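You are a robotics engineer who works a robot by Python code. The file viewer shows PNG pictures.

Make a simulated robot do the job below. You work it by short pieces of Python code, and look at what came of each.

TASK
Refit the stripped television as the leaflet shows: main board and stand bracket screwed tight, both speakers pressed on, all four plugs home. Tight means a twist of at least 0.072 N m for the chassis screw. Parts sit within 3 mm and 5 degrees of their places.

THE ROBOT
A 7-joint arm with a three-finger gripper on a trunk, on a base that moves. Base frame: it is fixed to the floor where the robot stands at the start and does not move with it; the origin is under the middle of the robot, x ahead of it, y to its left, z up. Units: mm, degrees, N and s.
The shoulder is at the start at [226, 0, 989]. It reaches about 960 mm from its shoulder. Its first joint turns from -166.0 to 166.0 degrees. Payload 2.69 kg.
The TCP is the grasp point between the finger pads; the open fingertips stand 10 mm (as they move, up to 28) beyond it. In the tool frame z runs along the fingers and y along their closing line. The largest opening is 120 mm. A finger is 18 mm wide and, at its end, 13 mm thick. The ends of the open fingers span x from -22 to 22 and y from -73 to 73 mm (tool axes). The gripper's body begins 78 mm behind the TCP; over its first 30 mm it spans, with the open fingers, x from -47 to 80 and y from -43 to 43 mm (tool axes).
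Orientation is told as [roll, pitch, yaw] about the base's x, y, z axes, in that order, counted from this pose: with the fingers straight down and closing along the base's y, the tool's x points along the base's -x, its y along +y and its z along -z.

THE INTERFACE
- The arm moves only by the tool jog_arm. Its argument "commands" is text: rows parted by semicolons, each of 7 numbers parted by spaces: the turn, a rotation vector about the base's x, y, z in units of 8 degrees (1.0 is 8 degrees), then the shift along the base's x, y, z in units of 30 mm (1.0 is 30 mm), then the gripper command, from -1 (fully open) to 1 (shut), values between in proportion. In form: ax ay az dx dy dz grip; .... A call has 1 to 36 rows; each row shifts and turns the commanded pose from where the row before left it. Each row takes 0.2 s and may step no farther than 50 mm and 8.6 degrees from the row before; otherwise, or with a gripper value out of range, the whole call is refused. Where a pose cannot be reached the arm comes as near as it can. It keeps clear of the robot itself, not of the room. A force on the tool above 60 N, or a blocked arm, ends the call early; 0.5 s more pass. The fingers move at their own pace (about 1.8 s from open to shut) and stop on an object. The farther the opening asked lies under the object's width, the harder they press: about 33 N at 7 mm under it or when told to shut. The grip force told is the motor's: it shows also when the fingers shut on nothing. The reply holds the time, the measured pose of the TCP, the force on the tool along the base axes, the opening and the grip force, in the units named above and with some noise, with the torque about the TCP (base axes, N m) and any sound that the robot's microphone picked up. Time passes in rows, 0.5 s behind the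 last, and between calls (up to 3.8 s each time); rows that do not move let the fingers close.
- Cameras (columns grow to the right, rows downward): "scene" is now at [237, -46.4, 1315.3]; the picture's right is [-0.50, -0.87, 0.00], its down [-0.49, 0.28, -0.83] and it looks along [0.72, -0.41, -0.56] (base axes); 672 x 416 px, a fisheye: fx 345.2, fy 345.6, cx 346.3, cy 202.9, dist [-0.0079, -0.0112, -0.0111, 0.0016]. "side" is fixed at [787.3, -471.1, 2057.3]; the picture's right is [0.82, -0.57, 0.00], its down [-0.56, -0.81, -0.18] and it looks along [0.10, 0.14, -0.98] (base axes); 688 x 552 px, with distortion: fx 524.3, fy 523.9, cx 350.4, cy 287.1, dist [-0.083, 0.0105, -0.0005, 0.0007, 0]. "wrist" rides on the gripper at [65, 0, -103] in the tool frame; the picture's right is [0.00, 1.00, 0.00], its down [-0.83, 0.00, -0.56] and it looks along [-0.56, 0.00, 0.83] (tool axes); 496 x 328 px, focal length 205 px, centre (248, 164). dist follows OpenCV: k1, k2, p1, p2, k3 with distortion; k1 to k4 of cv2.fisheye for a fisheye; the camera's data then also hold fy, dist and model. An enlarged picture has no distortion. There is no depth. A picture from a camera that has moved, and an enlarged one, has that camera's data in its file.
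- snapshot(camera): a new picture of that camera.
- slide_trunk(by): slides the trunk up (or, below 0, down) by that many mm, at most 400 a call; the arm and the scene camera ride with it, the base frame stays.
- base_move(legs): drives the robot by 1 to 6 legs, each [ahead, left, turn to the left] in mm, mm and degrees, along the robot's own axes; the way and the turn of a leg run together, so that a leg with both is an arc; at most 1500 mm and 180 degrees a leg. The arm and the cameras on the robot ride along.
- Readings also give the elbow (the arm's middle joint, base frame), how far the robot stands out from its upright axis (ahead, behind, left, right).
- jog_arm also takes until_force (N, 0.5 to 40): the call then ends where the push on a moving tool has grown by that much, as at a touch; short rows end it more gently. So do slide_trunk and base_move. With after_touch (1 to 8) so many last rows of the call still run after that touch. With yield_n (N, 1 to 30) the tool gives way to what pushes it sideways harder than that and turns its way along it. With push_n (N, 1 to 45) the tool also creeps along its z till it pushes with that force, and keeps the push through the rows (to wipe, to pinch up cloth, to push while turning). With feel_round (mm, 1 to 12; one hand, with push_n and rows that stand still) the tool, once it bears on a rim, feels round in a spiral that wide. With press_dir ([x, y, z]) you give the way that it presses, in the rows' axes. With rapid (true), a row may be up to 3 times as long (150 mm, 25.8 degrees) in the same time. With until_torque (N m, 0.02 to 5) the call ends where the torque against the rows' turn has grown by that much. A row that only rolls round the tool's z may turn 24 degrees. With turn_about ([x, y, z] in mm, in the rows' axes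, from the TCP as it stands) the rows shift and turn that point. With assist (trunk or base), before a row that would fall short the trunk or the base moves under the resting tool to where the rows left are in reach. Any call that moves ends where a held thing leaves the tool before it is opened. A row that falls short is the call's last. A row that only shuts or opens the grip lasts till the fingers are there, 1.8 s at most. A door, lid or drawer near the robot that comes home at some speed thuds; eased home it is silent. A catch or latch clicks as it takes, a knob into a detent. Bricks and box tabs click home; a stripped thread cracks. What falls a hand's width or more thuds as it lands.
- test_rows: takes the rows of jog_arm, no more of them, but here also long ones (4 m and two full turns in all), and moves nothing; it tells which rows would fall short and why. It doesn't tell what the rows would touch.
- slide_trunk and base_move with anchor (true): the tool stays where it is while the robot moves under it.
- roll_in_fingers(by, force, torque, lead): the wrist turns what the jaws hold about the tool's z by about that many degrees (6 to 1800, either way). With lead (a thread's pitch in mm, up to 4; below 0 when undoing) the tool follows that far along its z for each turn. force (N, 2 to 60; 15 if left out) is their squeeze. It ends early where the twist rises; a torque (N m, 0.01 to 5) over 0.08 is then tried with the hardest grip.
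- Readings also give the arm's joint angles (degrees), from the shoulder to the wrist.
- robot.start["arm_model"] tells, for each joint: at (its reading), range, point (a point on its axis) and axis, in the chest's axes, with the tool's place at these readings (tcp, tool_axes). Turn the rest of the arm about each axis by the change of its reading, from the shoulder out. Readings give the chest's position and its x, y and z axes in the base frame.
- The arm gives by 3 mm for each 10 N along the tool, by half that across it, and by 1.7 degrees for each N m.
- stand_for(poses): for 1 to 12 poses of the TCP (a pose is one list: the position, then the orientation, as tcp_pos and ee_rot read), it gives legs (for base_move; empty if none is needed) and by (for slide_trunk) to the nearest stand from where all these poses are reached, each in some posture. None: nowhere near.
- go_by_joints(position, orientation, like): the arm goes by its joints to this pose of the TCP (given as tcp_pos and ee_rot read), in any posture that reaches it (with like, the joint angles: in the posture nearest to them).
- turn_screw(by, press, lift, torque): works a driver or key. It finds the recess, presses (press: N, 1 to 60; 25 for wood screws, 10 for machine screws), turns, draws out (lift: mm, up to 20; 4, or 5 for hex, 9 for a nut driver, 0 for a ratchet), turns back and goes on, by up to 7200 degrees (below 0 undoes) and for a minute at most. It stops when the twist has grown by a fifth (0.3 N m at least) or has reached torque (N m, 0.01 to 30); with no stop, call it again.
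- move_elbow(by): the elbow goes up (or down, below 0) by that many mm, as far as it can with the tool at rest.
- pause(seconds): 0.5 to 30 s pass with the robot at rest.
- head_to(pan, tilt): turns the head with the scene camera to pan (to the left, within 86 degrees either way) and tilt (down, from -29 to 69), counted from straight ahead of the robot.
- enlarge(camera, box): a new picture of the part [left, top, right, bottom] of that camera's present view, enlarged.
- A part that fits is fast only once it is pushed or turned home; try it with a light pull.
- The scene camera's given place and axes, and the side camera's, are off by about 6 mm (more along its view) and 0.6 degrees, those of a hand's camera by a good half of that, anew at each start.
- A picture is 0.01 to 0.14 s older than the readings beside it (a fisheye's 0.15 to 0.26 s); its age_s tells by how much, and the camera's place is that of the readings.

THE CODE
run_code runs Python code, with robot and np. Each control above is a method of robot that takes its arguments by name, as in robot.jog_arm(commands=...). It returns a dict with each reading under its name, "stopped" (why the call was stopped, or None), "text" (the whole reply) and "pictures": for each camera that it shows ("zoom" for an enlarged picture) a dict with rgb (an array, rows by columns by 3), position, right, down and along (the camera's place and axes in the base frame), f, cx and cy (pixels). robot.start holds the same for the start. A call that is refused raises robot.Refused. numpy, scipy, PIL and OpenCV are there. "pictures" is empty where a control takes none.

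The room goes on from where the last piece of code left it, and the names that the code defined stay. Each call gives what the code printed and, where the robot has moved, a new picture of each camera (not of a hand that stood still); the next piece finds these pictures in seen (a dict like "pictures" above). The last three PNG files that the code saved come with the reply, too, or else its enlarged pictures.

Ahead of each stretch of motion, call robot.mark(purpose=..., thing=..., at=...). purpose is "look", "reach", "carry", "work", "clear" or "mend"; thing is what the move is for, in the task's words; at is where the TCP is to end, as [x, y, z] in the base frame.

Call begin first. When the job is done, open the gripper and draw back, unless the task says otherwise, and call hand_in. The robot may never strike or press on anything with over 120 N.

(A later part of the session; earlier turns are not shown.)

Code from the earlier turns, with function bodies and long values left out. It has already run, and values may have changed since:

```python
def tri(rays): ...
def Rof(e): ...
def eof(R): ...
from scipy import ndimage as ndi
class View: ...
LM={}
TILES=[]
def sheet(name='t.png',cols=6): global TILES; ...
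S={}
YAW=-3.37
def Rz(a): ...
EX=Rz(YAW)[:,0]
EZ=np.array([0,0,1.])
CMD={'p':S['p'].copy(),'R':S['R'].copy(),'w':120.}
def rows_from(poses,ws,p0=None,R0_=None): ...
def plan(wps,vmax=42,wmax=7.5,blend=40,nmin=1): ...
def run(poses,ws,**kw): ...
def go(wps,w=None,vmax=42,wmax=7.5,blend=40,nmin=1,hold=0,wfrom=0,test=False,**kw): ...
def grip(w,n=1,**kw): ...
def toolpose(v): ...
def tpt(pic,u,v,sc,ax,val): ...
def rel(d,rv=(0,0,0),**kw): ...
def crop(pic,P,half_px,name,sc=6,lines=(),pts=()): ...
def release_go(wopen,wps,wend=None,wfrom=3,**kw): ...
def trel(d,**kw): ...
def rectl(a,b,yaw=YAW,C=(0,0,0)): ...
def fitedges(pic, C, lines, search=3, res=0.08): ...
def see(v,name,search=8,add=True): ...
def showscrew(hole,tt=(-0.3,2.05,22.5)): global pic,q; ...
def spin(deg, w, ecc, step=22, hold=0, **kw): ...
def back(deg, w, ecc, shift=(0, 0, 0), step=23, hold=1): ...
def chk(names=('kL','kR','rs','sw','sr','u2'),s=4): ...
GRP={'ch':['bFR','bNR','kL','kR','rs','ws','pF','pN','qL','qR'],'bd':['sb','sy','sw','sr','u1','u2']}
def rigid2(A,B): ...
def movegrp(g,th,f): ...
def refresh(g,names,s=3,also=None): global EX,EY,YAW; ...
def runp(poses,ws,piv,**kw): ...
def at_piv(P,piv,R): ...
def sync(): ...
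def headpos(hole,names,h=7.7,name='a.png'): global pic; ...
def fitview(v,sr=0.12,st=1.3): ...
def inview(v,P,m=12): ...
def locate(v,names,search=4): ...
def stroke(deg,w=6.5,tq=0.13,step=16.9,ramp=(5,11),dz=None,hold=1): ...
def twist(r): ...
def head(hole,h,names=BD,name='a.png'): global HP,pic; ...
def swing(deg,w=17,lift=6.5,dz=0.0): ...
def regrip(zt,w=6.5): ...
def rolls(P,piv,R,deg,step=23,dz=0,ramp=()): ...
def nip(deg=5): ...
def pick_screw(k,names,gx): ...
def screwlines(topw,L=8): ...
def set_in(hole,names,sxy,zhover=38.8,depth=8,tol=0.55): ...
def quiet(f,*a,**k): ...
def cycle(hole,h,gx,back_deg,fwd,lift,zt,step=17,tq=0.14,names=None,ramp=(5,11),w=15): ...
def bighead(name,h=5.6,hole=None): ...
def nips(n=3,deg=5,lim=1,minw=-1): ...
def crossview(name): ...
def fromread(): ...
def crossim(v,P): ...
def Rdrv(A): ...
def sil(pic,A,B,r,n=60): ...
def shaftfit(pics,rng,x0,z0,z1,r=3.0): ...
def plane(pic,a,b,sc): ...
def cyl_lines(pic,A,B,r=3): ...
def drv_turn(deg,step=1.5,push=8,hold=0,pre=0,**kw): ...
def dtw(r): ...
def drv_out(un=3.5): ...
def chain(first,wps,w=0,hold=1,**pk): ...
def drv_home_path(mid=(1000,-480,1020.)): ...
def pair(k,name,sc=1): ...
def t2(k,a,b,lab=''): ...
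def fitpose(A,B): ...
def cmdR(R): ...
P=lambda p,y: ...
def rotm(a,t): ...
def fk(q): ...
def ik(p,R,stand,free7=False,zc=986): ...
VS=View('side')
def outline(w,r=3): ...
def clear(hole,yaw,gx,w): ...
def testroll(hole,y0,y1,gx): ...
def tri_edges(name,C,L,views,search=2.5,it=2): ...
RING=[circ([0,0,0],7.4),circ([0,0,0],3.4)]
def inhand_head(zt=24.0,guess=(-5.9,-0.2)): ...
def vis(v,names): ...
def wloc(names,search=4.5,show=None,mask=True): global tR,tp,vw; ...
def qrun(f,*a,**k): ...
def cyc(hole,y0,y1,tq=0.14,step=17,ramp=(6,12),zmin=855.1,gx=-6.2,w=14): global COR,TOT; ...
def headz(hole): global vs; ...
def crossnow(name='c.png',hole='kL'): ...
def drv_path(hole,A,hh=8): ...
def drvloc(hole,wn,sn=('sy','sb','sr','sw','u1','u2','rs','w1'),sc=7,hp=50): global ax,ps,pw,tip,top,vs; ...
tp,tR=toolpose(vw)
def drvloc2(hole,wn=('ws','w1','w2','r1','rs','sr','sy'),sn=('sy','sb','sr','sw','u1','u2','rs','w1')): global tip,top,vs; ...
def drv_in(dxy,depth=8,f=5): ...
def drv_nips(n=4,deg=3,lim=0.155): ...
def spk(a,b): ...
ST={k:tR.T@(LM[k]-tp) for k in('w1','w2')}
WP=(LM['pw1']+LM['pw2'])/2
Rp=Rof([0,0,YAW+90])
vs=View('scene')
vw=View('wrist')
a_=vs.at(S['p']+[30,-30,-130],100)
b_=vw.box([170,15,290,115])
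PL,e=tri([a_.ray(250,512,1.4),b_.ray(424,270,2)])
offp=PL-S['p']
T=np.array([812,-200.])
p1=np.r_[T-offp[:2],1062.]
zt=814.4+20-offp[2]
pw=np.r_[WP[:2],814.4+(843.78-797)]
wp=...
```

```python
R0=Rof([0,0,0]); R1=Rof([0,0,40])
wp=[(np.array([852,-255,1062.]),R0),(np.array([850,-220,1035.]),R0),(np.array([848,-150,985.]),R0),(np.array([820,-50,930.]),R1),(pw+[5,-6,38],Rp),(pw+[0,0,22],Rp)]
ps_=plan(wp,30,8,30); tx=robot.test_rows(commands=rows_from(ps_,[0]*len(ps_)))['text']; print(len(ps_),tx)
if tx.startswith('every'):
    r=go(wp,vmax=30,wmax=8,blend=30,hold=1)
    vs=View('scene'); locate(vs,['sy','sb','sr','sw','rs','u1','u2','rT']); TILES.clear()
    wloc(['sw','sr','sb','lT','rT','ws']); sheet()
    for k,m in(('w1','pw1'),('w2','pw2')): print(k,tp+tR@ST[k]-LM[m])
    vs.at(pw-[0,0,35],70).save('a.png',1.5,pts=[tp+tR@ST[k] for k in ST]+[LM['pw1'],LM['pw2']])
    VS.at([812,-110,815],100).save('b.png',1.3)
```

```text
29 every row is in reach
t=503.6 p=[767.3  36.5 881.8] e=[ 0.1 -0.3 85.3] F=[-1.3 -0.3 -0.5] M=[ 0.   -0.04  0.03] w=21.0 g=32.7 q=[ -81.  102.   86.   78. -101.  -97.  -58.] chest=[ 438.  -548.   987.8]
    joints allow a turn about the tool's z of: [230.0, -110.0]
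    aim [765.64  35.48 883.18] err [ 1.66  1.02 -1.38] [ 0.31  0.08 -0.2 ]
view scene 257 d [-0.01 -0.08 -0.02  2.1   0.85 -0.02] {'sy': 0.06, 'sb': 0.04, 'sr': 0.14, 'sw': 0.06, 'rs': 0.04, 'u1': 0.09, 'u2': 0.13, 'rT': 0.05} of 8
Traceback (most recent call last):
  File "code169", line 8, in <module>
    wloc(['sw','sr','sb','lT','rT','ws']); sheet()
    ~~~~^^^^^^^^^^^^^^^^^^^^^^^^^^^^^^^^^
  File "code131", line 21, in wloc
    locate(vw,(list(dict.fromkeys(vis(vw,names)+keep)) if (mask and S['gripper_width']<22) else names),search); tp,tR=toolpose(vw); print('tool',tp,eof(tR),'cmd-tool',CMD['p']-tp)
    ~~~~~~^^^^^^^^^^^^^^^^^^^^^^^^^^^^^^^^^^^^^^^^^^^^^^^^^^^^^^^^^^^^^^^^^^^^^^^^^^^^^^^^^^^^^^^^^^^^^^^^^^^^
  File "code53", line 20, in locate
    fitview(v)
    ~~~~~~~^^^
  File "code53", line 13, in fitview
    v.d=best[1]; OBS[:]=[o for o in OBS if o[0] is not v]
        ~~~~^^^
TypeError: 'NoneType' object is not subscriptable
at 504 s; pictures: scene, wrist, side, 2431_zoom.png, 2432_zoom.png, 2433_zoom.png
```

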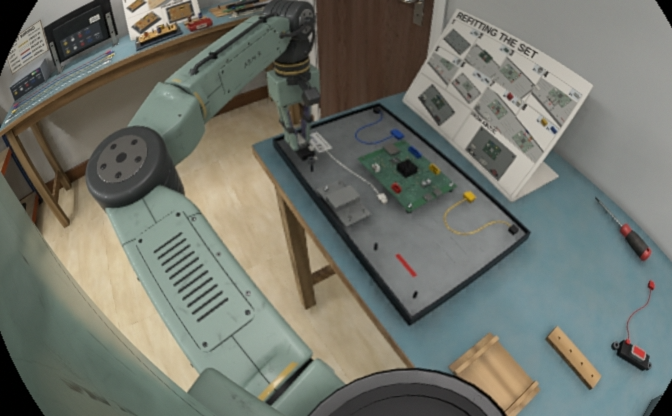

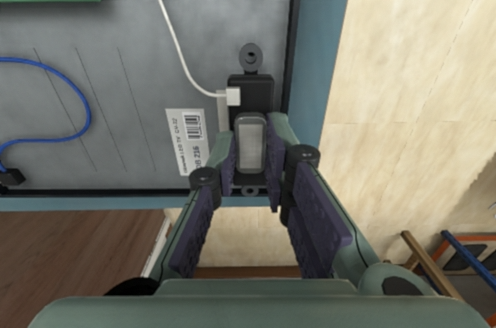

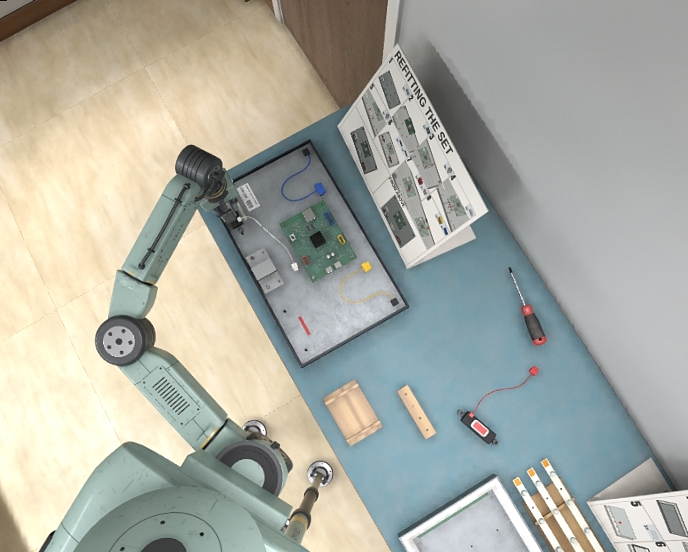

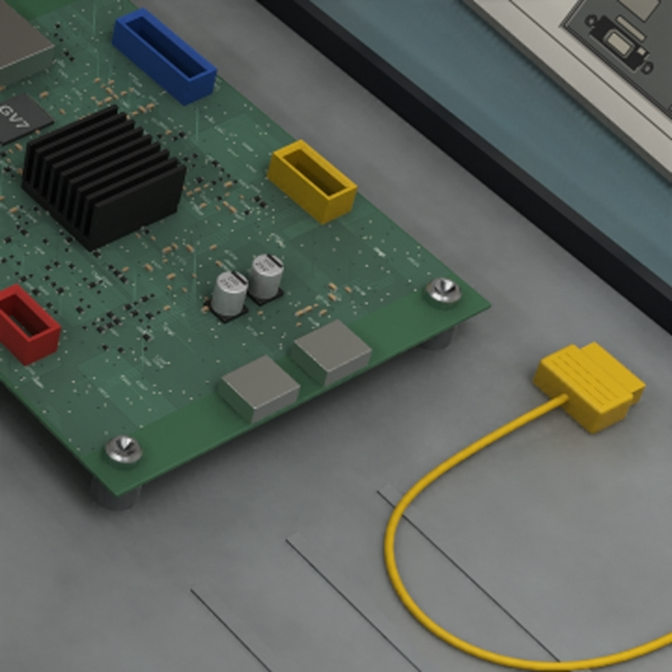

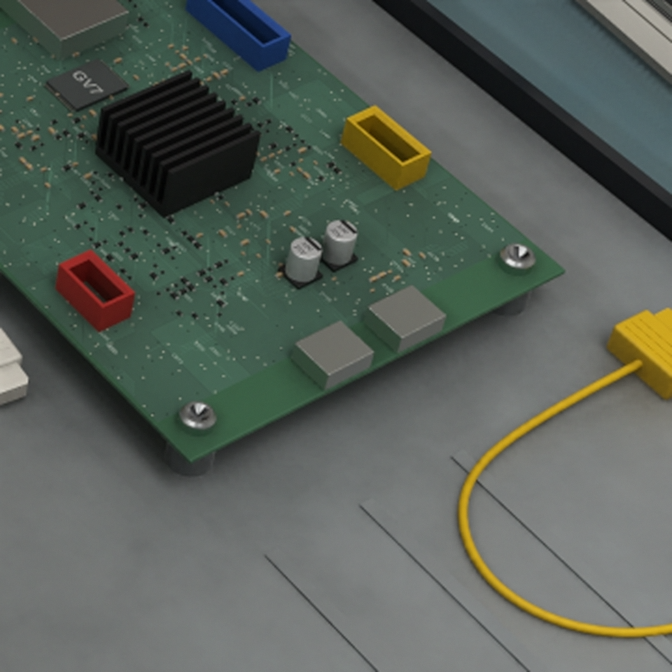

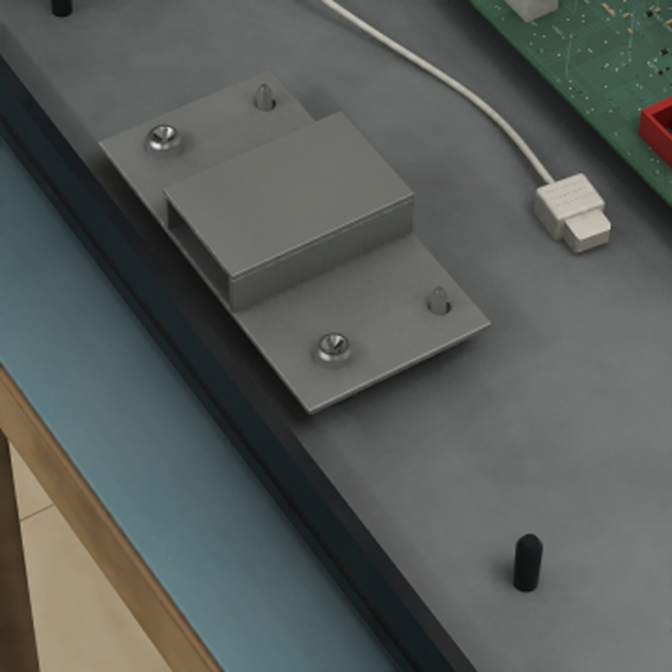

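```python
vw=View('wrist'); tp,tR=toolpose(vw); TILES.clear()
for k,m in(('w1','pw1'),('w2','pw2')): print(k,tp+tR@ST[k]-LM[m])
C=tri_edges('w2',tp+tR@ST['w2'],RING,[vs,VS],3); print(C-LM['pw2']); sheet(cols=2)
vw.at(tp+tR@ST['w2'],14).save('a.png',1.3,pts=[tp+tR@ST['w2'],LM['pw2']])
p_=vs.at(pw-[0,0,30],60); p_.rgb=(255*(p_.rgb/255.)**0.6).astype(np.uint8); p_.save('b.png',1.5,pts=[tp+tR@ST[k] for k in ST]+[LM['pw1'],LM['pw2']])
```

```text
w1 [ 0.82  2.2  13.12]
w2 [ 0.49  2.15 12.89]
w2 [762.57 -15.89 844.84] [0.22 0.22]
[ 1.05  1.42 14.75]
at 504 s; pictures: t.png, a.png, b.png
```

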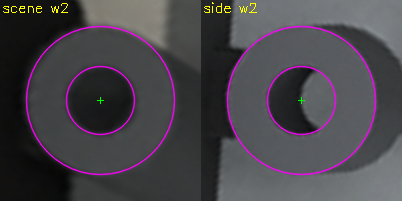

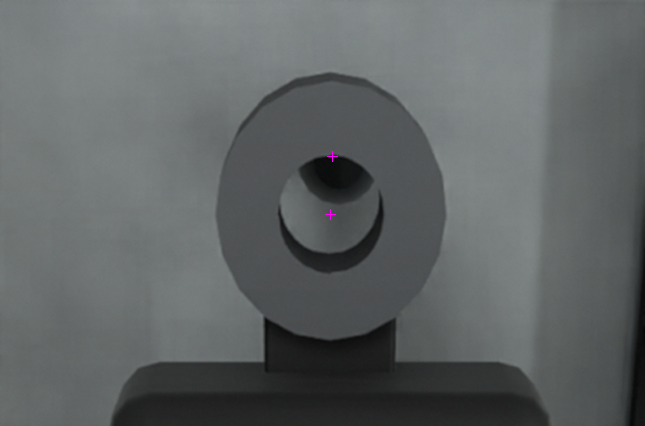

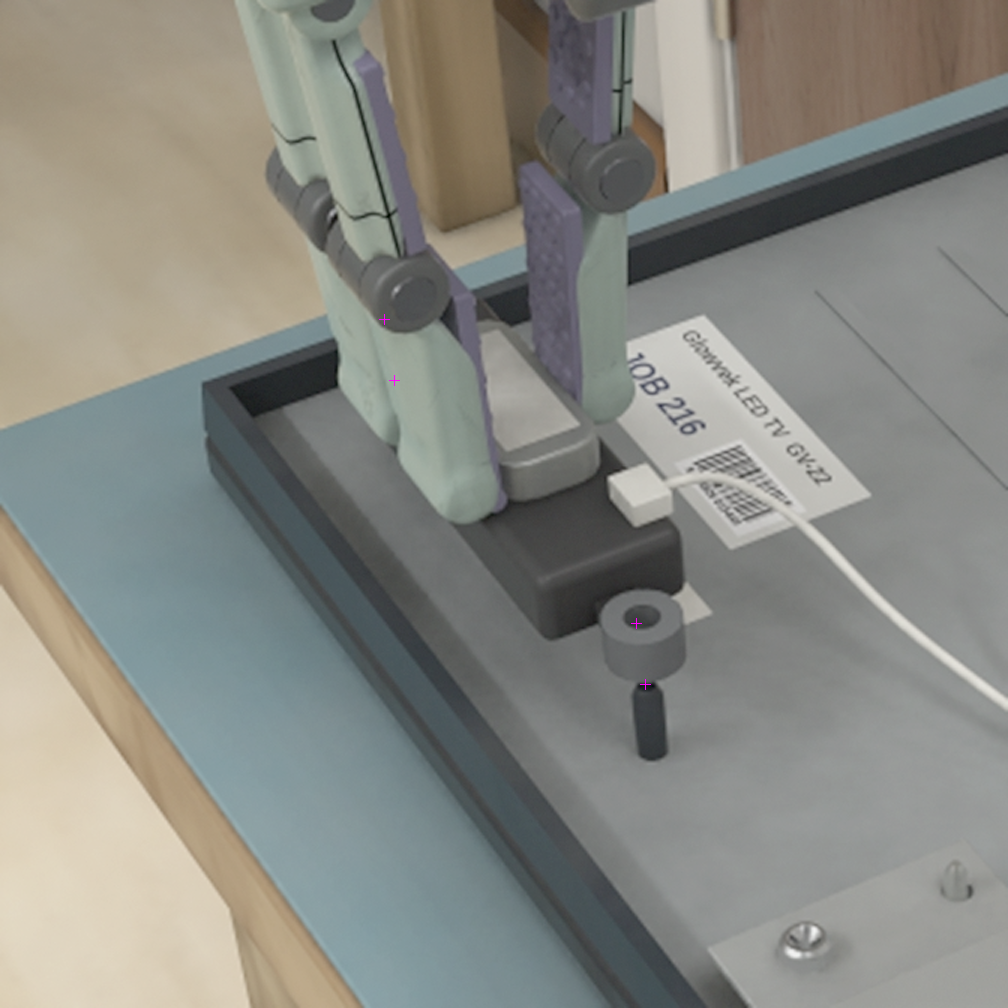

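```python
p0=CMD['p']+[-0.9,-1.4,0]; z0=S['p'][2]
poses=[(p0-EZ*z,CMD['R']) for z in(1.5,3.5,5.5,7.5,9.5,12,14.5,17,19,20.5,22)]
r=run(poses,[0]*len(poses),until_force=6)
def ringz(k='w2',m='pw2'):
    global vs,vw,tp,tR
    vs=View('scene'); quiet(locate,vs,['sy','sb','sr','sw','rs','u1','u2','rT']); TILES.clear()
    vw=View('wrist'); tp,tR=toolpose(vw); C=tri_edges(k,tp+tR@ST[k]+[0,0,1],RING,[vs,VS],3); TILES.clear(); print('ring-post',C-LM[m],'ring top over floor',C[2]-814.4)
    p_=vs.at(C,25); p_.rgb=(255*(p_.rgb/255.)**0.6).astype(np.uint8); crop(p_,C,170,'b.png',2.5)
ringz()
```

```text
t=506.3 p=[764.8  34.6 861.2] e=[ 0.1 -0.3 85.4] F=[0.8 1.9 0.1] M=[ 0.   -0.04  0.08] w=21.0 g=32.9 q=[ -81.  100.   86.   79. -100.  -96.  -59.] chest=[ 438.1 -547.7  987.7]
    joints allow a turn about the tool's z of: [230.0, -110.0] | heard: snap
    aim [764.74  34.08 861.18] err [0.06 0.52 0.02] [ 0.31  0.08 -0.1 ]
w2 [761.39 -17.52 823.8 ] [0.02 0.02]
ring-post [-0.12 -0.21 -6.29] ring top over floor 9.403292528146835
at 506 s; pictures: scene, wrist, side, b.png
```

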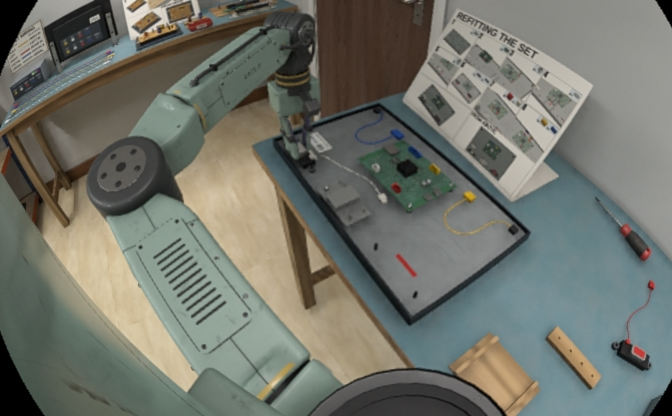

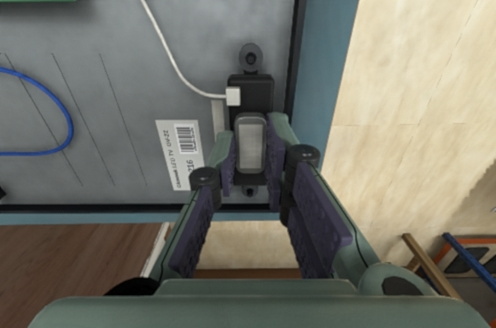

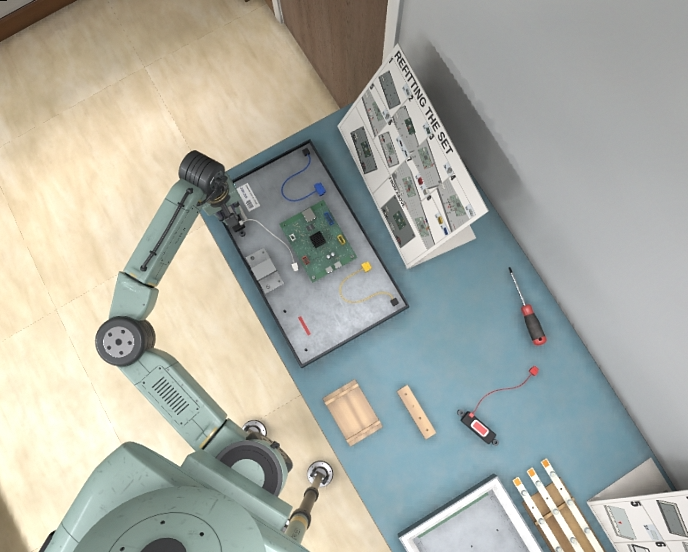

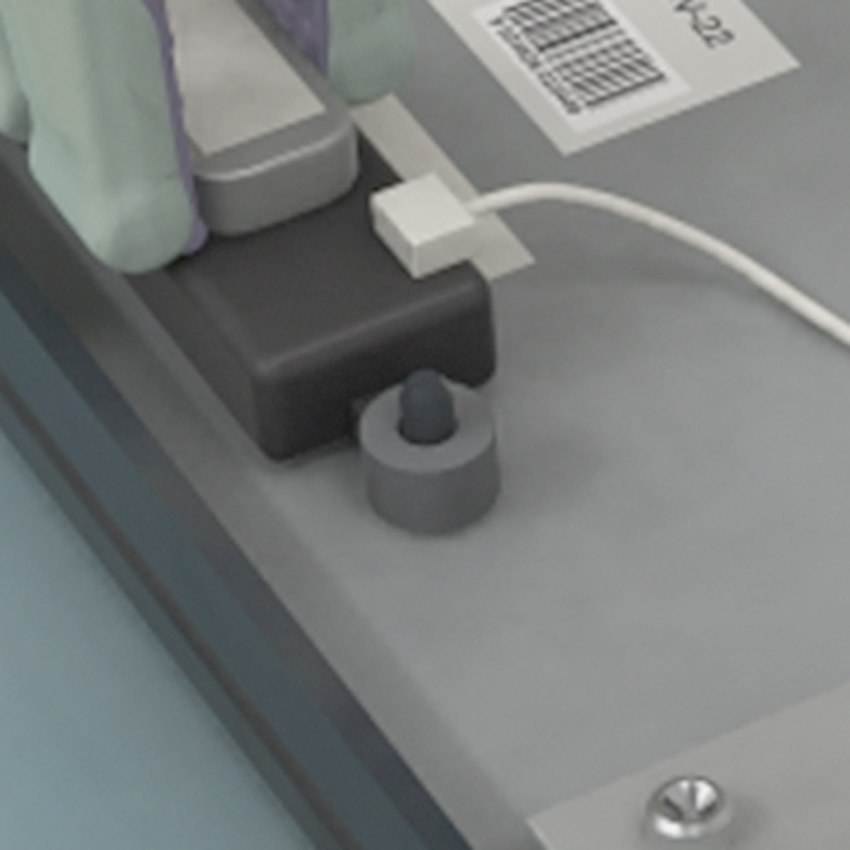

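```python
def press_pull(thing,dp=3.5,pull=2.0):
    robot.mark(purpose='work',thing=thing+', press home and try with a light pull',at=[float(x) for x in CMD['p']])
    p0=CMD['p'].copy(); R=CMD['R']
    r=run([(p0-EZ*dp*0.5,R),(p0-EZ*dp,R)],[0,0])
    f=r['wrist_force'][2]; up=min(dp+1,max(0,f)*0.3)
    r=run([(p0-EZ*(dp-up),R)],[0]); p1=CMD['p'].copy(); f0=r['wrist_force'][2]
    if f0>-1.5:
        r=run([(p1+EZ*0.45*(i+1),R) for i in range(7)],[0]*7,until_force=float(np.clip(pull+f0,1.5,5)))
    return r
r=press_pull('white speaker')
ringz()
```

```text
t=506.9 p=[764.7  34.6 861.2] e=[ 0.  -0.3 85.4] F=[2.3 4.2 6.4] M=[-0.07 -0.01  0.07] w=21.0 g=32.8 q=[-81. 100.  86.  79. -99. -96. -59.] chest=[ 438.  -548.1  987.9]
    joints allow a turn about the tool's z of: [230.0, -110.0]
    aim [764.74  34.08 857.68] err [-0.04  0.52  3.52] [ 0.3  -0.02 -0.1 ]
t=507.3 p=[764.7  34.6 861.2] e=[ 0.  -0.3 85.4] F=[2.9 2.1 3.6] M=[-0.08 -0.06  0.11] w=21.0 g=33.1 q=[-81. 100.  86.  79. -99. -96. -59.] chest=[ 438.  -548.1  987.8]
    joints allow a turn about the tool's z of: [230.0, -110.0]
    aim [764.74  34.08 859.6 ] err [-0.04  0.52  1.6 ] [ 0.3  -0.02 -0.1 ]
t=508.9 p=[764.7  34.6 861.2] e=[ 0.  -0.3 85.4] F=[ 2.7  2.  -1.8] M=[-0.02 -0.09  0.08] w=21.0 g=32.9 q=[-81. 100.  86.  79. -99. -96. -59.] chest=[ 438.2 -547.7  987.7]
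    joints allow a turn about the tool's z of: [230.0, -110.0]
    aim [764.74  34.08 862.75] err [-0.04  0.52 -1.55] [ 0.3  -0.02 -0.1 ]
w2 [761.51 -17.41 823.34] [0.07 0.07]
ring-post [-0.   -0.09 -6.75] ring top over floor 8.935401108333963
at 509 s; pictures: scene, wrist, side, b.png
```

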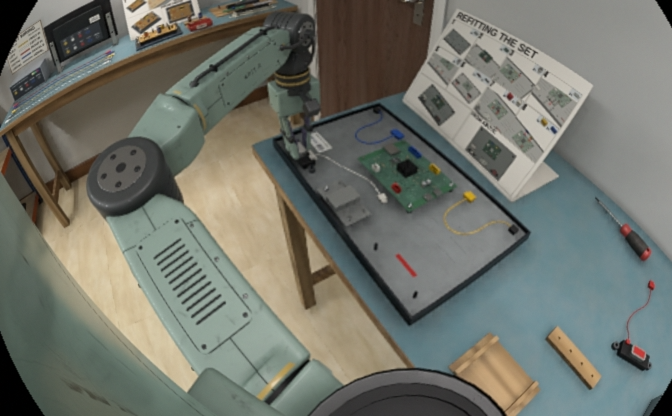

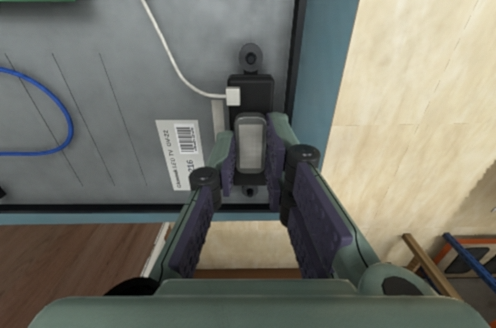

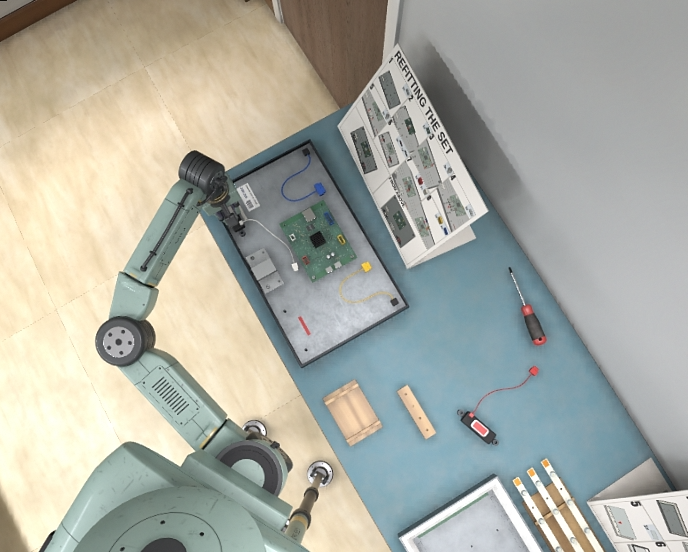

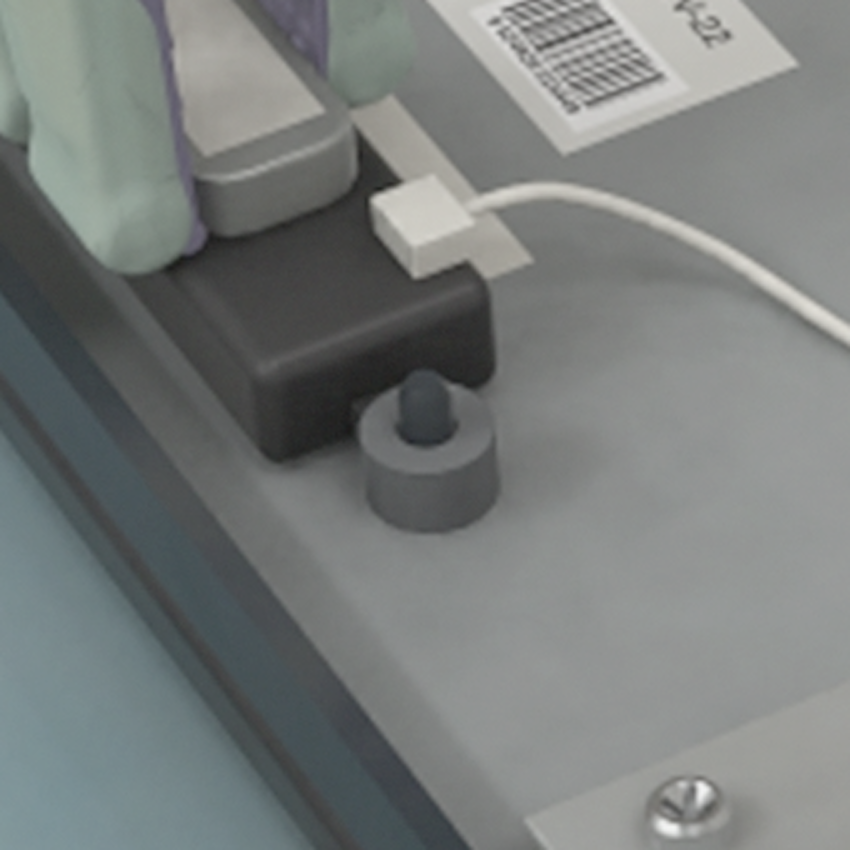

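```python
robot.mark(purpose='clear',thing='white speaker',at=[float(x) for x in CMD['p']])
grip(31)
RC,RY=spk('r2','r1'); print(RC,RY); Rr=Rof([0,0,RY]); pg=np.r_[RC[:2],843.2]
robot.mark(purpose='reach',thing='red speaker',at=[float(x) for x in pg])
Rm=Rof([0,0,5])
r=go([(CMD['p']+[0,0,52],None),(np.array([868,-344,910.]),Rm),(pg+[0,0,55],Rr),(pg+[0,0,14],Rr)],w=38,wfrom=3,blend=30,wmax=8.3,hold=1)
wloc(['r1','r2']); TILES.clear(); print(tR.T@(RC-tp))
sync(); r=go([(pg,None)],vmax=10)
r=grip(0)
wloc(['r1','r2'],mask=False); TILES.clear(); ST={k:tR.T@(LM[k]-tp) for k in('r1','r2')}; print(ST)
vs=View('scene'); locate(vs,['sy','sb','sr','sw','rs','ws','lT','rT']); TILES.clear()
for k,m in(('w1','pw1'),('w2','pw2')): LM[k]=tri_edges(k,LM[m]-[0,0,6.6],RING,[vs,VS],2); print(LM[k]-LM[m])
GRP['ch']+=['w1','w2']; TILES.clear()
VS.at([790,-40,820],130).save('a.png',1.5)
```

```text
t=510.1 p=[764.8  34.6 861.1] e=[ 0.1 -0.2 85.4] F=[ 0.1  0.4 -0.1] M=[0.01 0.01 0.01] w=31.0 g=0.0 q=[-81. 100.  86.  79. -99. -96. -59.] chest=[ 438.  -548.   987.8]
    mean force: [0.07, 0.11, 0.03] | joints allow a turn about the tool's z of: [230.0, -110.0]
    aim [764.74  34.08 862.75] err [ 0.06  0.52 -1.65] [ 0.21  0.08 -0.1 ]
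[ 969.35 -724.    805.91] -74.93037743136696
t=515.6 p=[ 968.8 -723.7  856.4] e=[  0.1   0.  -74.8] F=[-0.2  0.8  1. ] M=[-0.02  0.01 -0.03] w=38.2 g=0.1 q=[  -1.  102.   84.  104. -103.  -93.   -3.] chest=[ 438.  -548.   987.7]
    joints allow a turn about the tool's z of: [170.0, -170.0]
    aim [ 969.35 -724.    857.2 ] err [-0.55  0.3  -0.8 ] [ 0.03 -0.1   0.13]
view wrist 264 d [ 0.03  0.01 -0.01 -0.22  0.35 -0.86] {'r1': 0.0, 'r2': 0.01} of 2
tool [ 968.69 -722.95  854.58] [  0.21   0.05 -74.69] cmd-tool [ 0.67 -1.04  2.62]
[-1.23  0.19 48.67]
t=516.7 p=[ 969.6 -725.6  846.3] e=[  0.1   0.  -74.8] F=[0.8 0.2 0.4] M=[0.01 0.04 0.04] w=38.2 g=0.1 q=[  -1.  101.   85.  104. -102.  -93.   -3.] chest=[ 438.  -548.   987.8]
    joints allow a turn about the tool's z of: [170.0, -170.0]
    aim [ 969.35 -724.    843.2 ] err [ 0.25 -1.6   3.1 ] [ 0.03 -0.1   0.13]
t=517.6 p=[ 969.6 -725.8  846.2] e=[  0.1  -0.2 -74.9] F=[-1.2  0.1  0.6] M=[ 0.05 -0.01  0.01] w=21.3 g=33.0 q=[  -1.  101.   85.  104. -102.  -92.   -3.] chest=[ 438.  -548.   987.7]
    mean force: [-0.35, -0.05, -0.01] | joints allow a turn about the tool's z of: [170.0, -170.0]
    aim [ 969.35 -724.    843.2 ] err [ 0.25 -1.8   3.  ] [-0.17 -0.15  0.03]
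view wrist 265 d [ 0.03  0.03  0.04 -1.07  1.3   0.17] {'r1': 0.01, 'r2': 0.0} of 2
tool [ 969.33 -723.99  844.72] [  0.03  -0.13 -74.68] cmd-tool [ 0.03 -0.   -1.52]
{'r1': array([53.12,  0.23, 38.61]), 'r2': array([-52.96,  -0.23,  39.02])}
view scene 266 d [ 0.02 -0.06 -0.02  2.18  0.49  0.22] {'sy': 0.02, 'sb': 0.01, 'sr': 0.12, 'sw': 0.06, 'rs': 0.04, 'rT': 0.03} of 8
w1 [769.9   88.07 823.7 ] [0.03 0.03]
[ 0.12 -0.21 -6.39]
w2 [761.5  -17.42 823.49] [0.03 0.03]
[-0.01 -0.11 -6.6 ]
at 518 s; pictures: scene, wrist, side, a.png
```

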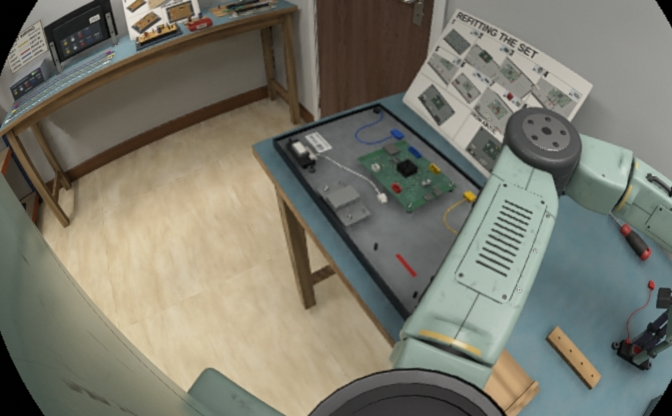

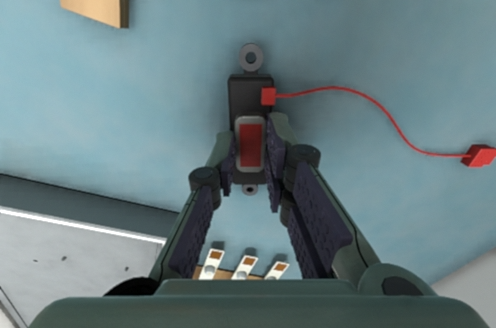

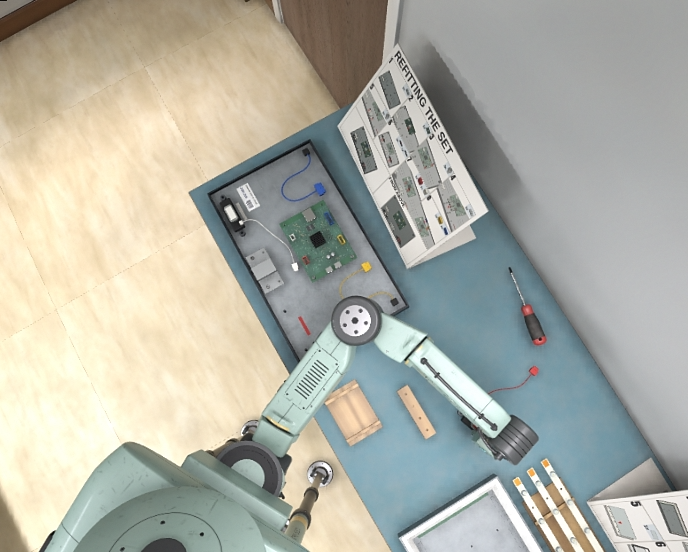

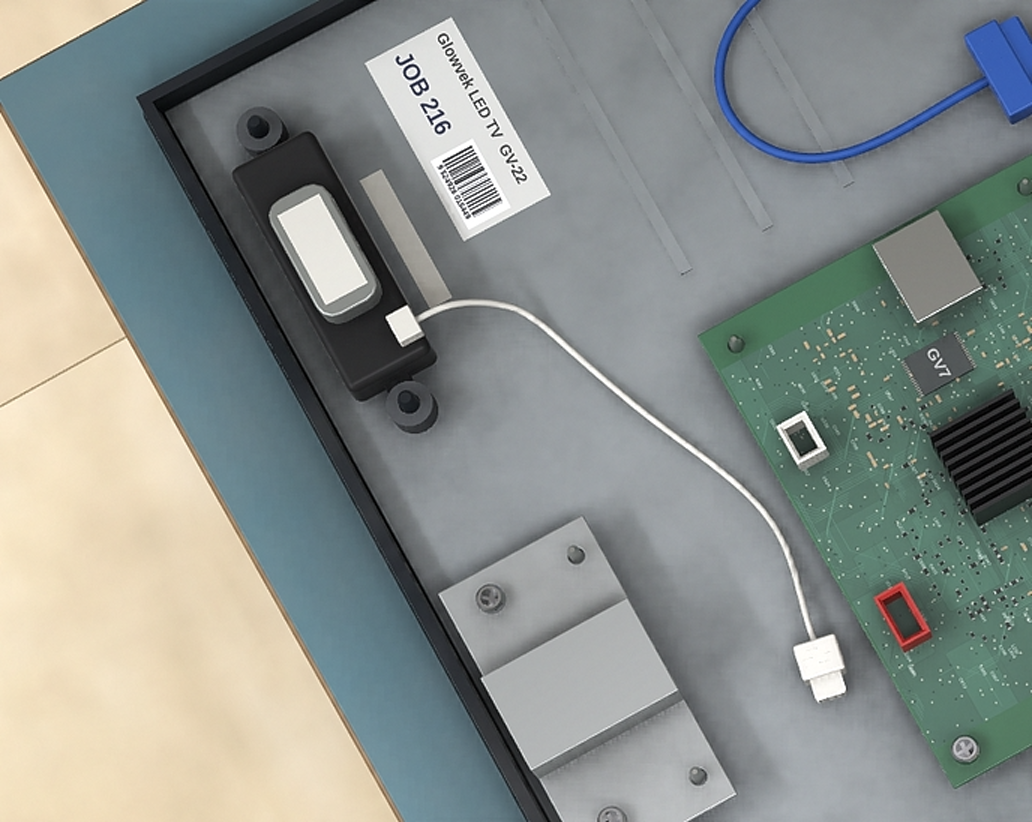

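```python
sync(); RPc=(LM['pr1']+LM['pr2'])/2; Rp=Rof([0,0,YAW-90]); pr=np.r_[RPc[:2],823.6+38.8]
robot.mark(purpose='carry',thing='red speaker onto its posts',at=[float(x) for x in pr])
R0=Rof([0,0,-130])
wp=[(CMD['p']+[0,0,50],None),(np.array([1000,-690,1062.]),Rof([0,0,-90])),(np.array([828,-340,1062.]),R0)]
wp2=[(np.array([822,-336,1032.]),R0),(np.array([790,-318,975.]),R0),(pr+[6,-3,45],Rp),(pr+[0,0,21],Rp)]
ps_=plan(wp+wp2,42,8,40); tx=robot.test_rows(commands=rows_from(ps_,[0]*len(ps_)))['text']; print(len(ps_),tx)
if tx.startswith('every'):
    r=go(wp,vmax=30,blend=60)
```

```text
Traceback (most recent call last):
  File "code174", line 7, in <module>
    ps_=plan(wp+wp2,42,8,40); tx=robot.test_rows(commands=rows_from(ps_,[0]*len(ps_)))['text']; print(len(ps_),tx)
                                 ~~~~~~~~~~~~~~~^^^^^^^^^^^^^^^^^^^^^^^^^^^^^^^^^^^^^^
Refused: the rows must be a list of 1 to 36 entries
at 518 s; pictures: none, as the robot has not moved
```

```python
R0=np.diag([-1.,1,-1]); print(eof(CMD['R']),eof(Rof([0,0,-90])),eof(Rp))
Rq=Rof([0,0,-130])
wp=[(CMD['p']+[0,0,50],None),(np.array([1000,-690,1062.]),Rof([0,0,-90])),(np.array([828,-340,1062.]),Rq)]
wp2=[(np.array([822,-336,1032.]),Rq),(np.array([790,-318,975.]),Rq),(pr+[6,-3,45],Rp),(pr+[0,0,21],Rp)]
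ps_=plan(wp+wp2,42,8,40); tx=robot.test_rows(commands=rows_from(ps_,[0]*len(ps_)))['text']; print(len(ps_),tx)
if tx.startswith('every') and abs(eof(CMD['R'])[2]+75)<1:
    r=go(wp,vmax=30,blend=60)
```

```text
[  0.     0.   -74.93] [  0.   0. -90.] [  0.    0.  -94.5]
25 every row is in reach
t=522.6 p=[ 828.  -340.2 1062.3] e=[   0.    -0.4 -130.3] F=[-1.   0.  -0.4] M=[ 0.02  0.02 -0.02] w=21.3 g=33.1 q=[ -67.  112.   53.  112. -127. -112.   96.] chest=[ 438.2 -549.   986.4]
    joints allow a turn about the tool's z of: [70.0, -30.0]
    aim [ 828. -340. 1062.] err [ 0.  -0.2  0.3] [-0.31  0.26 -0.3 ]
at 523 s; pictures: scene, wrist, side
```

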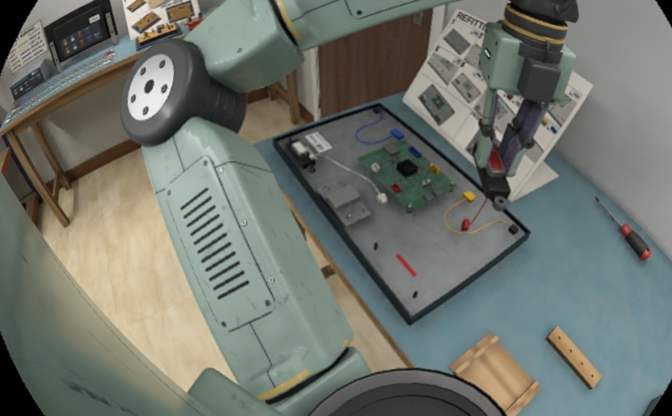

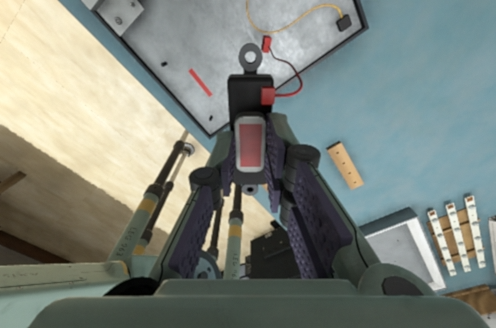

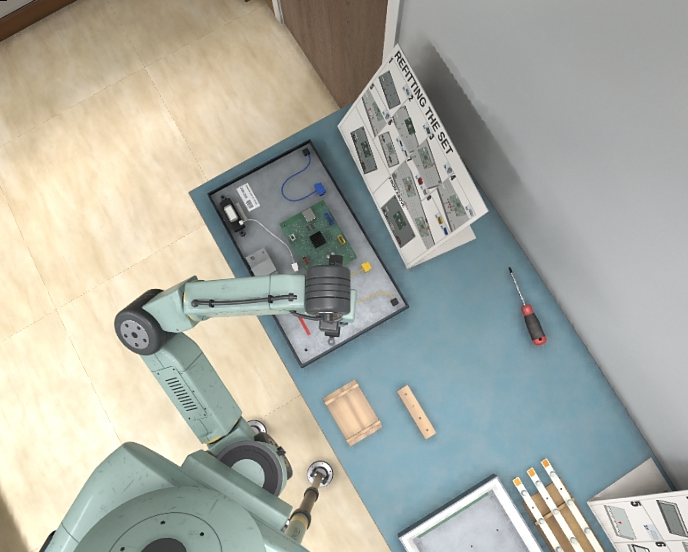

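```python
vs=View('scene'); vs.d[3:]=[2.1,0.5,0]; vw=View('wrist')
def redc(p_):
    a=p_.rgb.astype(int); m=(a[...,0]>a[...,1]+35)&(a[...,0]>a[...,2]+35)&(a[...,1]<a[...,2]+25); m=ndi.binary_opening(m,iterations=6); l,n=ndi.label(m)
    cs=ndi.center_of_mass(m,l,range(1,n+1)); H,W=m.shape; c=min(cs,key=lambda c:np.hypot(c[0]-H/2,c[1]-W/2)); return c[1],c[0]
a_=vs.box([445,205,485,245]); b_=vw.box([247,24,287,64]); PL,e=tri([a_.ray(*redc(a_)),b_.ray(*redc(b_))]); print(PL,e)
pf=vw.full(); print([pf.onz(u,v,815.7)[:2].round() for u,v in[(247,10),(255,25),(272,31),(295,20),(325,5)]],[pf.onz(u,v,825)[:2].round() for u,v in[(212,131),(362,27)]])
b_.save('a.png',1)
```

```text
[ 882.24 -339.03  850.82] [np.float64(1.3093639976739655), np.float64(1.309363997673964)]
[array([ 883., -273.]), array([ 881., -293.]), array([ 895., -314.]), array([ 927., -324.]), array([ 966., -336.])] [array([ 723., -365.]), array([ 991., -389.])]
at 525 s; pictures: a.png
```

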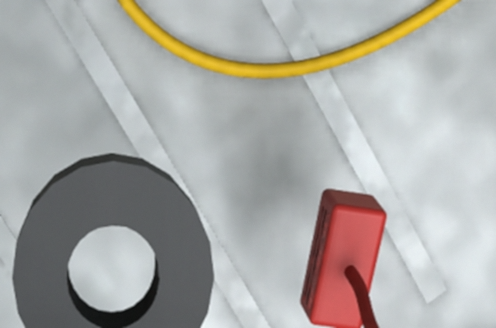

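```python
wp2=[(np.array([832,-352,1036.]),Rq),(np.array([800,-328,975.]),Rq),(pr+[6,-3,45],Rp),(pr+[0,0,21],Rp)]
r=go(wp2,vmax=22,blend=15,hold=1)
vs=View('scene'); locate(vs,['sy','sb','sr','u1','u2','rT','lT','w2']); TILES.clear()
wloc(['nT','u2','u1','rs','sr'],mask=False); TILES.clear()
for k,m in(('r1','pr1'),('r2','pr2')): print(k,tp+tR@ST[k]-LM[m])
C=tri_edges('r2',tp+tR@ST['r2'],RING,[vs,VS],3); print(C-LM['pr2']); sheet(cols=2)
vw.at(tp+tR@ST['r1'],14).save('a.png',1.0,pts=[tp+tR@ST['r1'],LM['pr1']])
p_=vs.at(pr-[0,0,30],60); p_.rgb=(255*(p_.rgb/255.)**0.6).astype(np.uint8); p_.save('b.png',1.3,pts=[tp+tR@ST[k] for k in ST]+[LM['pr1'],LM['pr2']])
```

```text
t=527.6 p=[ 741.  -292.3  883.6] e=[  0.3  -0.3 -94.7] F=[-0.6  0.2 -0.7] M=[ 0.01 -0.02 -0.03] w=21.3 g=32.8 q=[ -92.  103.   69.  137. -114.  -93.   72.] chest=[ 438.3 -549.1  986.7]
    joints allow a turn about the tool's z of: [100.0, -50.0]
    aim [ 739.93 -293.59  883.4 ] err [1.07 1.29 0.2 ] [-0.32 -0.27 -0.2 ]
view scene 269 d [ 0.78  0.78 -0.54  8.35  1.12 -6.97] {'sb': 0.82, 'u2': 1.21, 'rT': 0.95, 'lT': 0.6, 'w2': 1.13} of 8
view wrist 270 d [ 0.04  0.02 -0.07 -0.5   0.94 -0.45] {'rs': 0.01} of 1
tool [ 741.32 -292.84  883.37] [  0.21  -0.37 -94.59] cmd-tool [-1.39 -0.74  0.03]
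r1 [ 1.86  0.61 14.32]
r2 [ 1.18  0.51 14.6 ]
r2 [ 736.33 -343.45  840.77] [1.49 1.49]
[ 0.53  2.94 10.67]
at 531 s; pictures: scene, wrist, side, t.png, a.png, b.png
```

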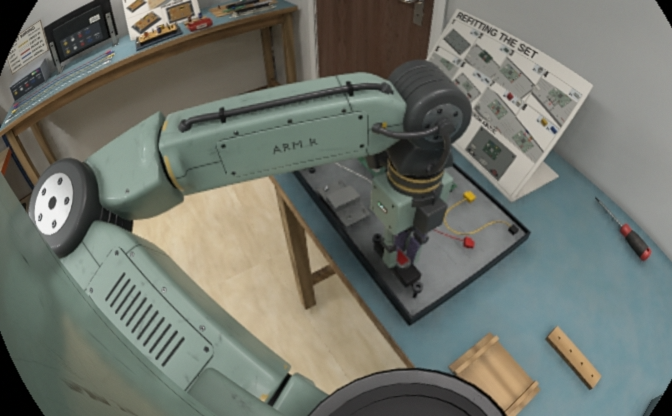

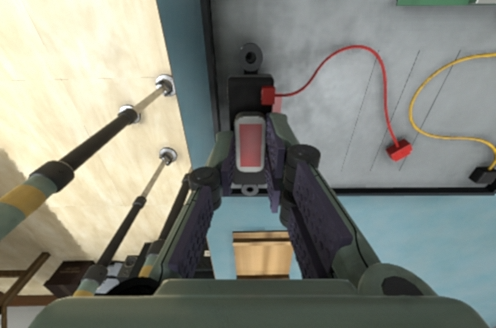

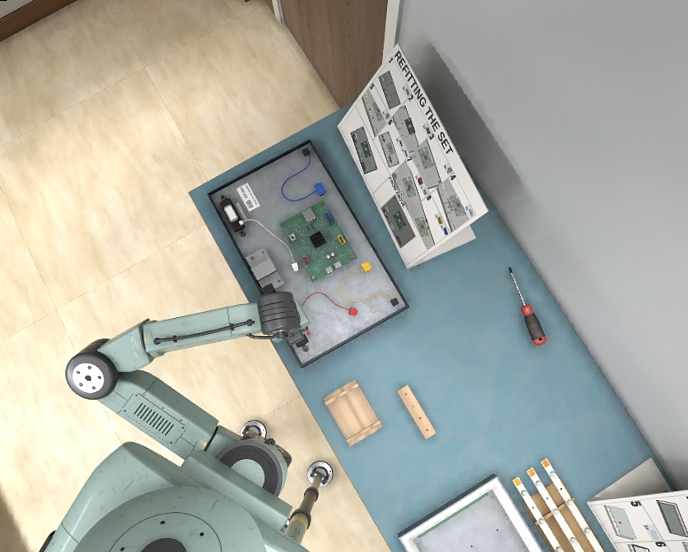

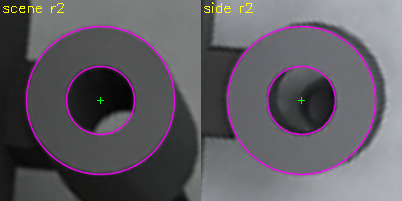

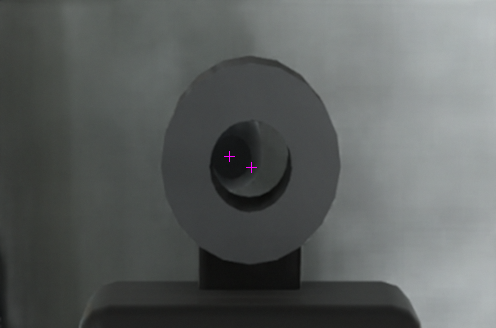

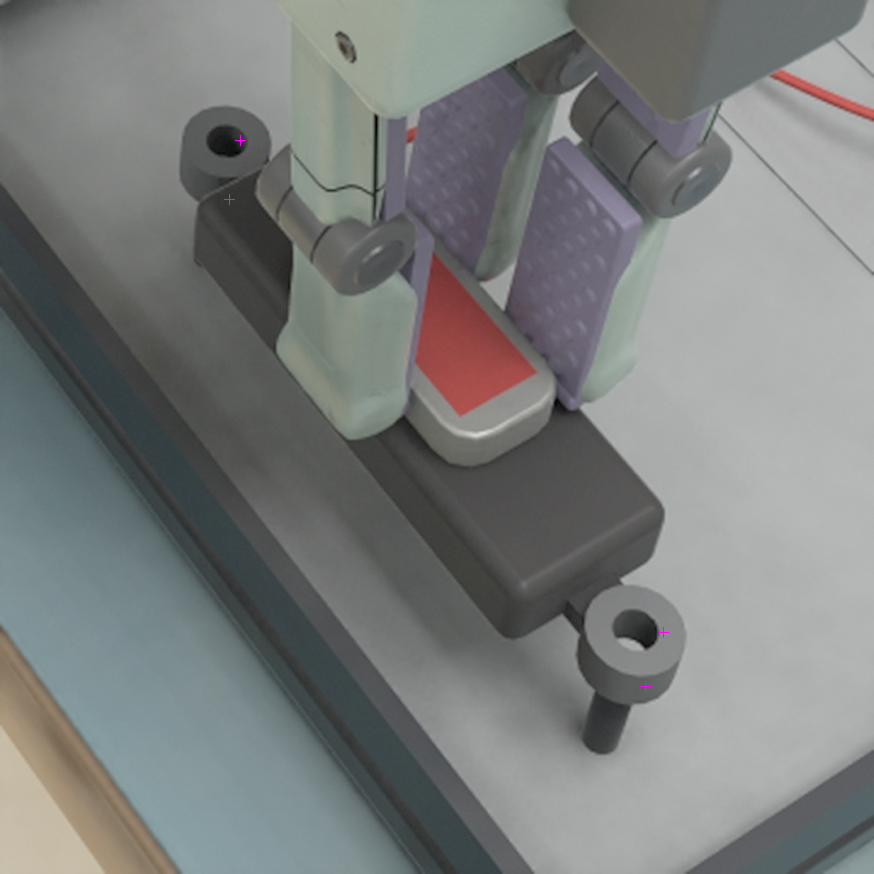

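```python
C=tp+tR@ST['r2']; C2=fitedges(VS.at(C,16),C,RING,2.5); e2=C2-LM['pr2']; e1=tp+tR@ST['r1']-LM['pr1']; print(e1,e2)
e=(e1+e2)/2; dyaw=np.degrees((e1-e2)@EX/106); print(e,dyaw)
p0=CMD['p']-np.r_[e[:2],0]; Rn=Rz(dyaw)@CMD['R']
poses=[(p0-EZ*z,Rn) for z in(1.2,3.2,5.5,7.5,9.5,12,14.5,17,19,20.5,22)]
r=run(poses,[0]*len(poses),until_force=7)
if 'snap' in r['text']: r=press_pull('red speaker',3)
vs=View('scene'); vs.d[3:]=[2.1,0.5,0]; vw=View('wrist'); tp,tR=toolpose(vw)
C=tri_edges('r2',LM['pr2']-[0,0,6.5],RING,[vs,VS],3); TILES.clear(); print(C-LM['pr2'])
p_=vs.at(pr-[0,0,40],60); p_.rgb=(255*(p_.rgb/255.)**0.6).astype(np.uint8); p_.save('b.png',1.3)
```

```text
[ 1.86  0.61 14.32] [ 1.19  1.14 14.6 ]
[ 1.53  0.87 14.46] 0.381027526591254
t=534.2 p=[ 739.1 -294.7  862.6] e=[  0.1  -0.2 -94.4] F=[ 0.6 -1.   2.7] M=[-0.1  -0.03  0.04] w=21.3 g=33.3 q=[ -92.  102.   73.  139. -111.  -92.   71.] chest=[ 438.1 -549.2  986.8]
    joints allow a turn about the tool's z of: [100.0, -60.0] | heard: snap
    aim [ 738.41 -294.46  861.4 ] err [ 0.69 -0.24  1.2 ] [-0.21 -0.08 -0.28]
t=534.7 p=[ 739.  -294.7  862.6] e=[  0.2  -0.2 -94.3] F=[ 2.5 -0.2  8.2] M=[-0.04  0.08 -0.01] w=21.3 g=32.8 q=[ -92.  102.   72.  139. -111.  -92.   71.] chest=[ 438.2 -549.3  986.9]
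    joints allow a turn about the tool's z of: [100.0, -60.0]
    aim [ 738.41 -294.46  858.4 ] err [ 0.59 -0.24  4.2 ] [-0.21 -0.18 -0.18]
t=535.2 p=[ 739.  -294.7  862.6] e=[  0.2  -0.2 -94.3] F=[ 3.3 -0.8  2.4] M=[-0.02 -0.01 -0.02] w=21.3 g=33.2 q=[ -92.  102.   72.  139. -111.  -92.   71.] chest=[ 438.4 -549.1  986.6]
    joints allow a turn about the tool's z of: [100.0, -60.0]
    aim [ 738.41 -294.46  860.86] err [ 0.59 -0.24  1.74] [-0.21 -0.18 -0.18]
t=537.0 p=[ 739.  -294.7  862.6] e=[  0.2  -0.2 -94.3] F=[ 4.6  0.2 -0.4] M=[-0.02  0.1   0.01] w=21.3 g=32.8 q=[ -92.  102.   73.  139. -111.  -92.   71.] chest=[ 438.8 -549.1  987.9]
    joints allow a turn about the tool's z of: [100.0, -70.0] | stopped in row 6: the force on the tool changed by as much as was asked; the commanded pose now lies on the row's line, as far along as the tool got
    aim [ 738.41 -294.46  864.01] err [ 0.59 -0.24 -1.41] [-0.21 -0.18 -0.18]
r2 [ 735.87 -346.09  821.76] [0.01 0.01]
[ 0.07  0.3  -8.34]
at 537 s; pictures: scene, wrist, side, b.png
```

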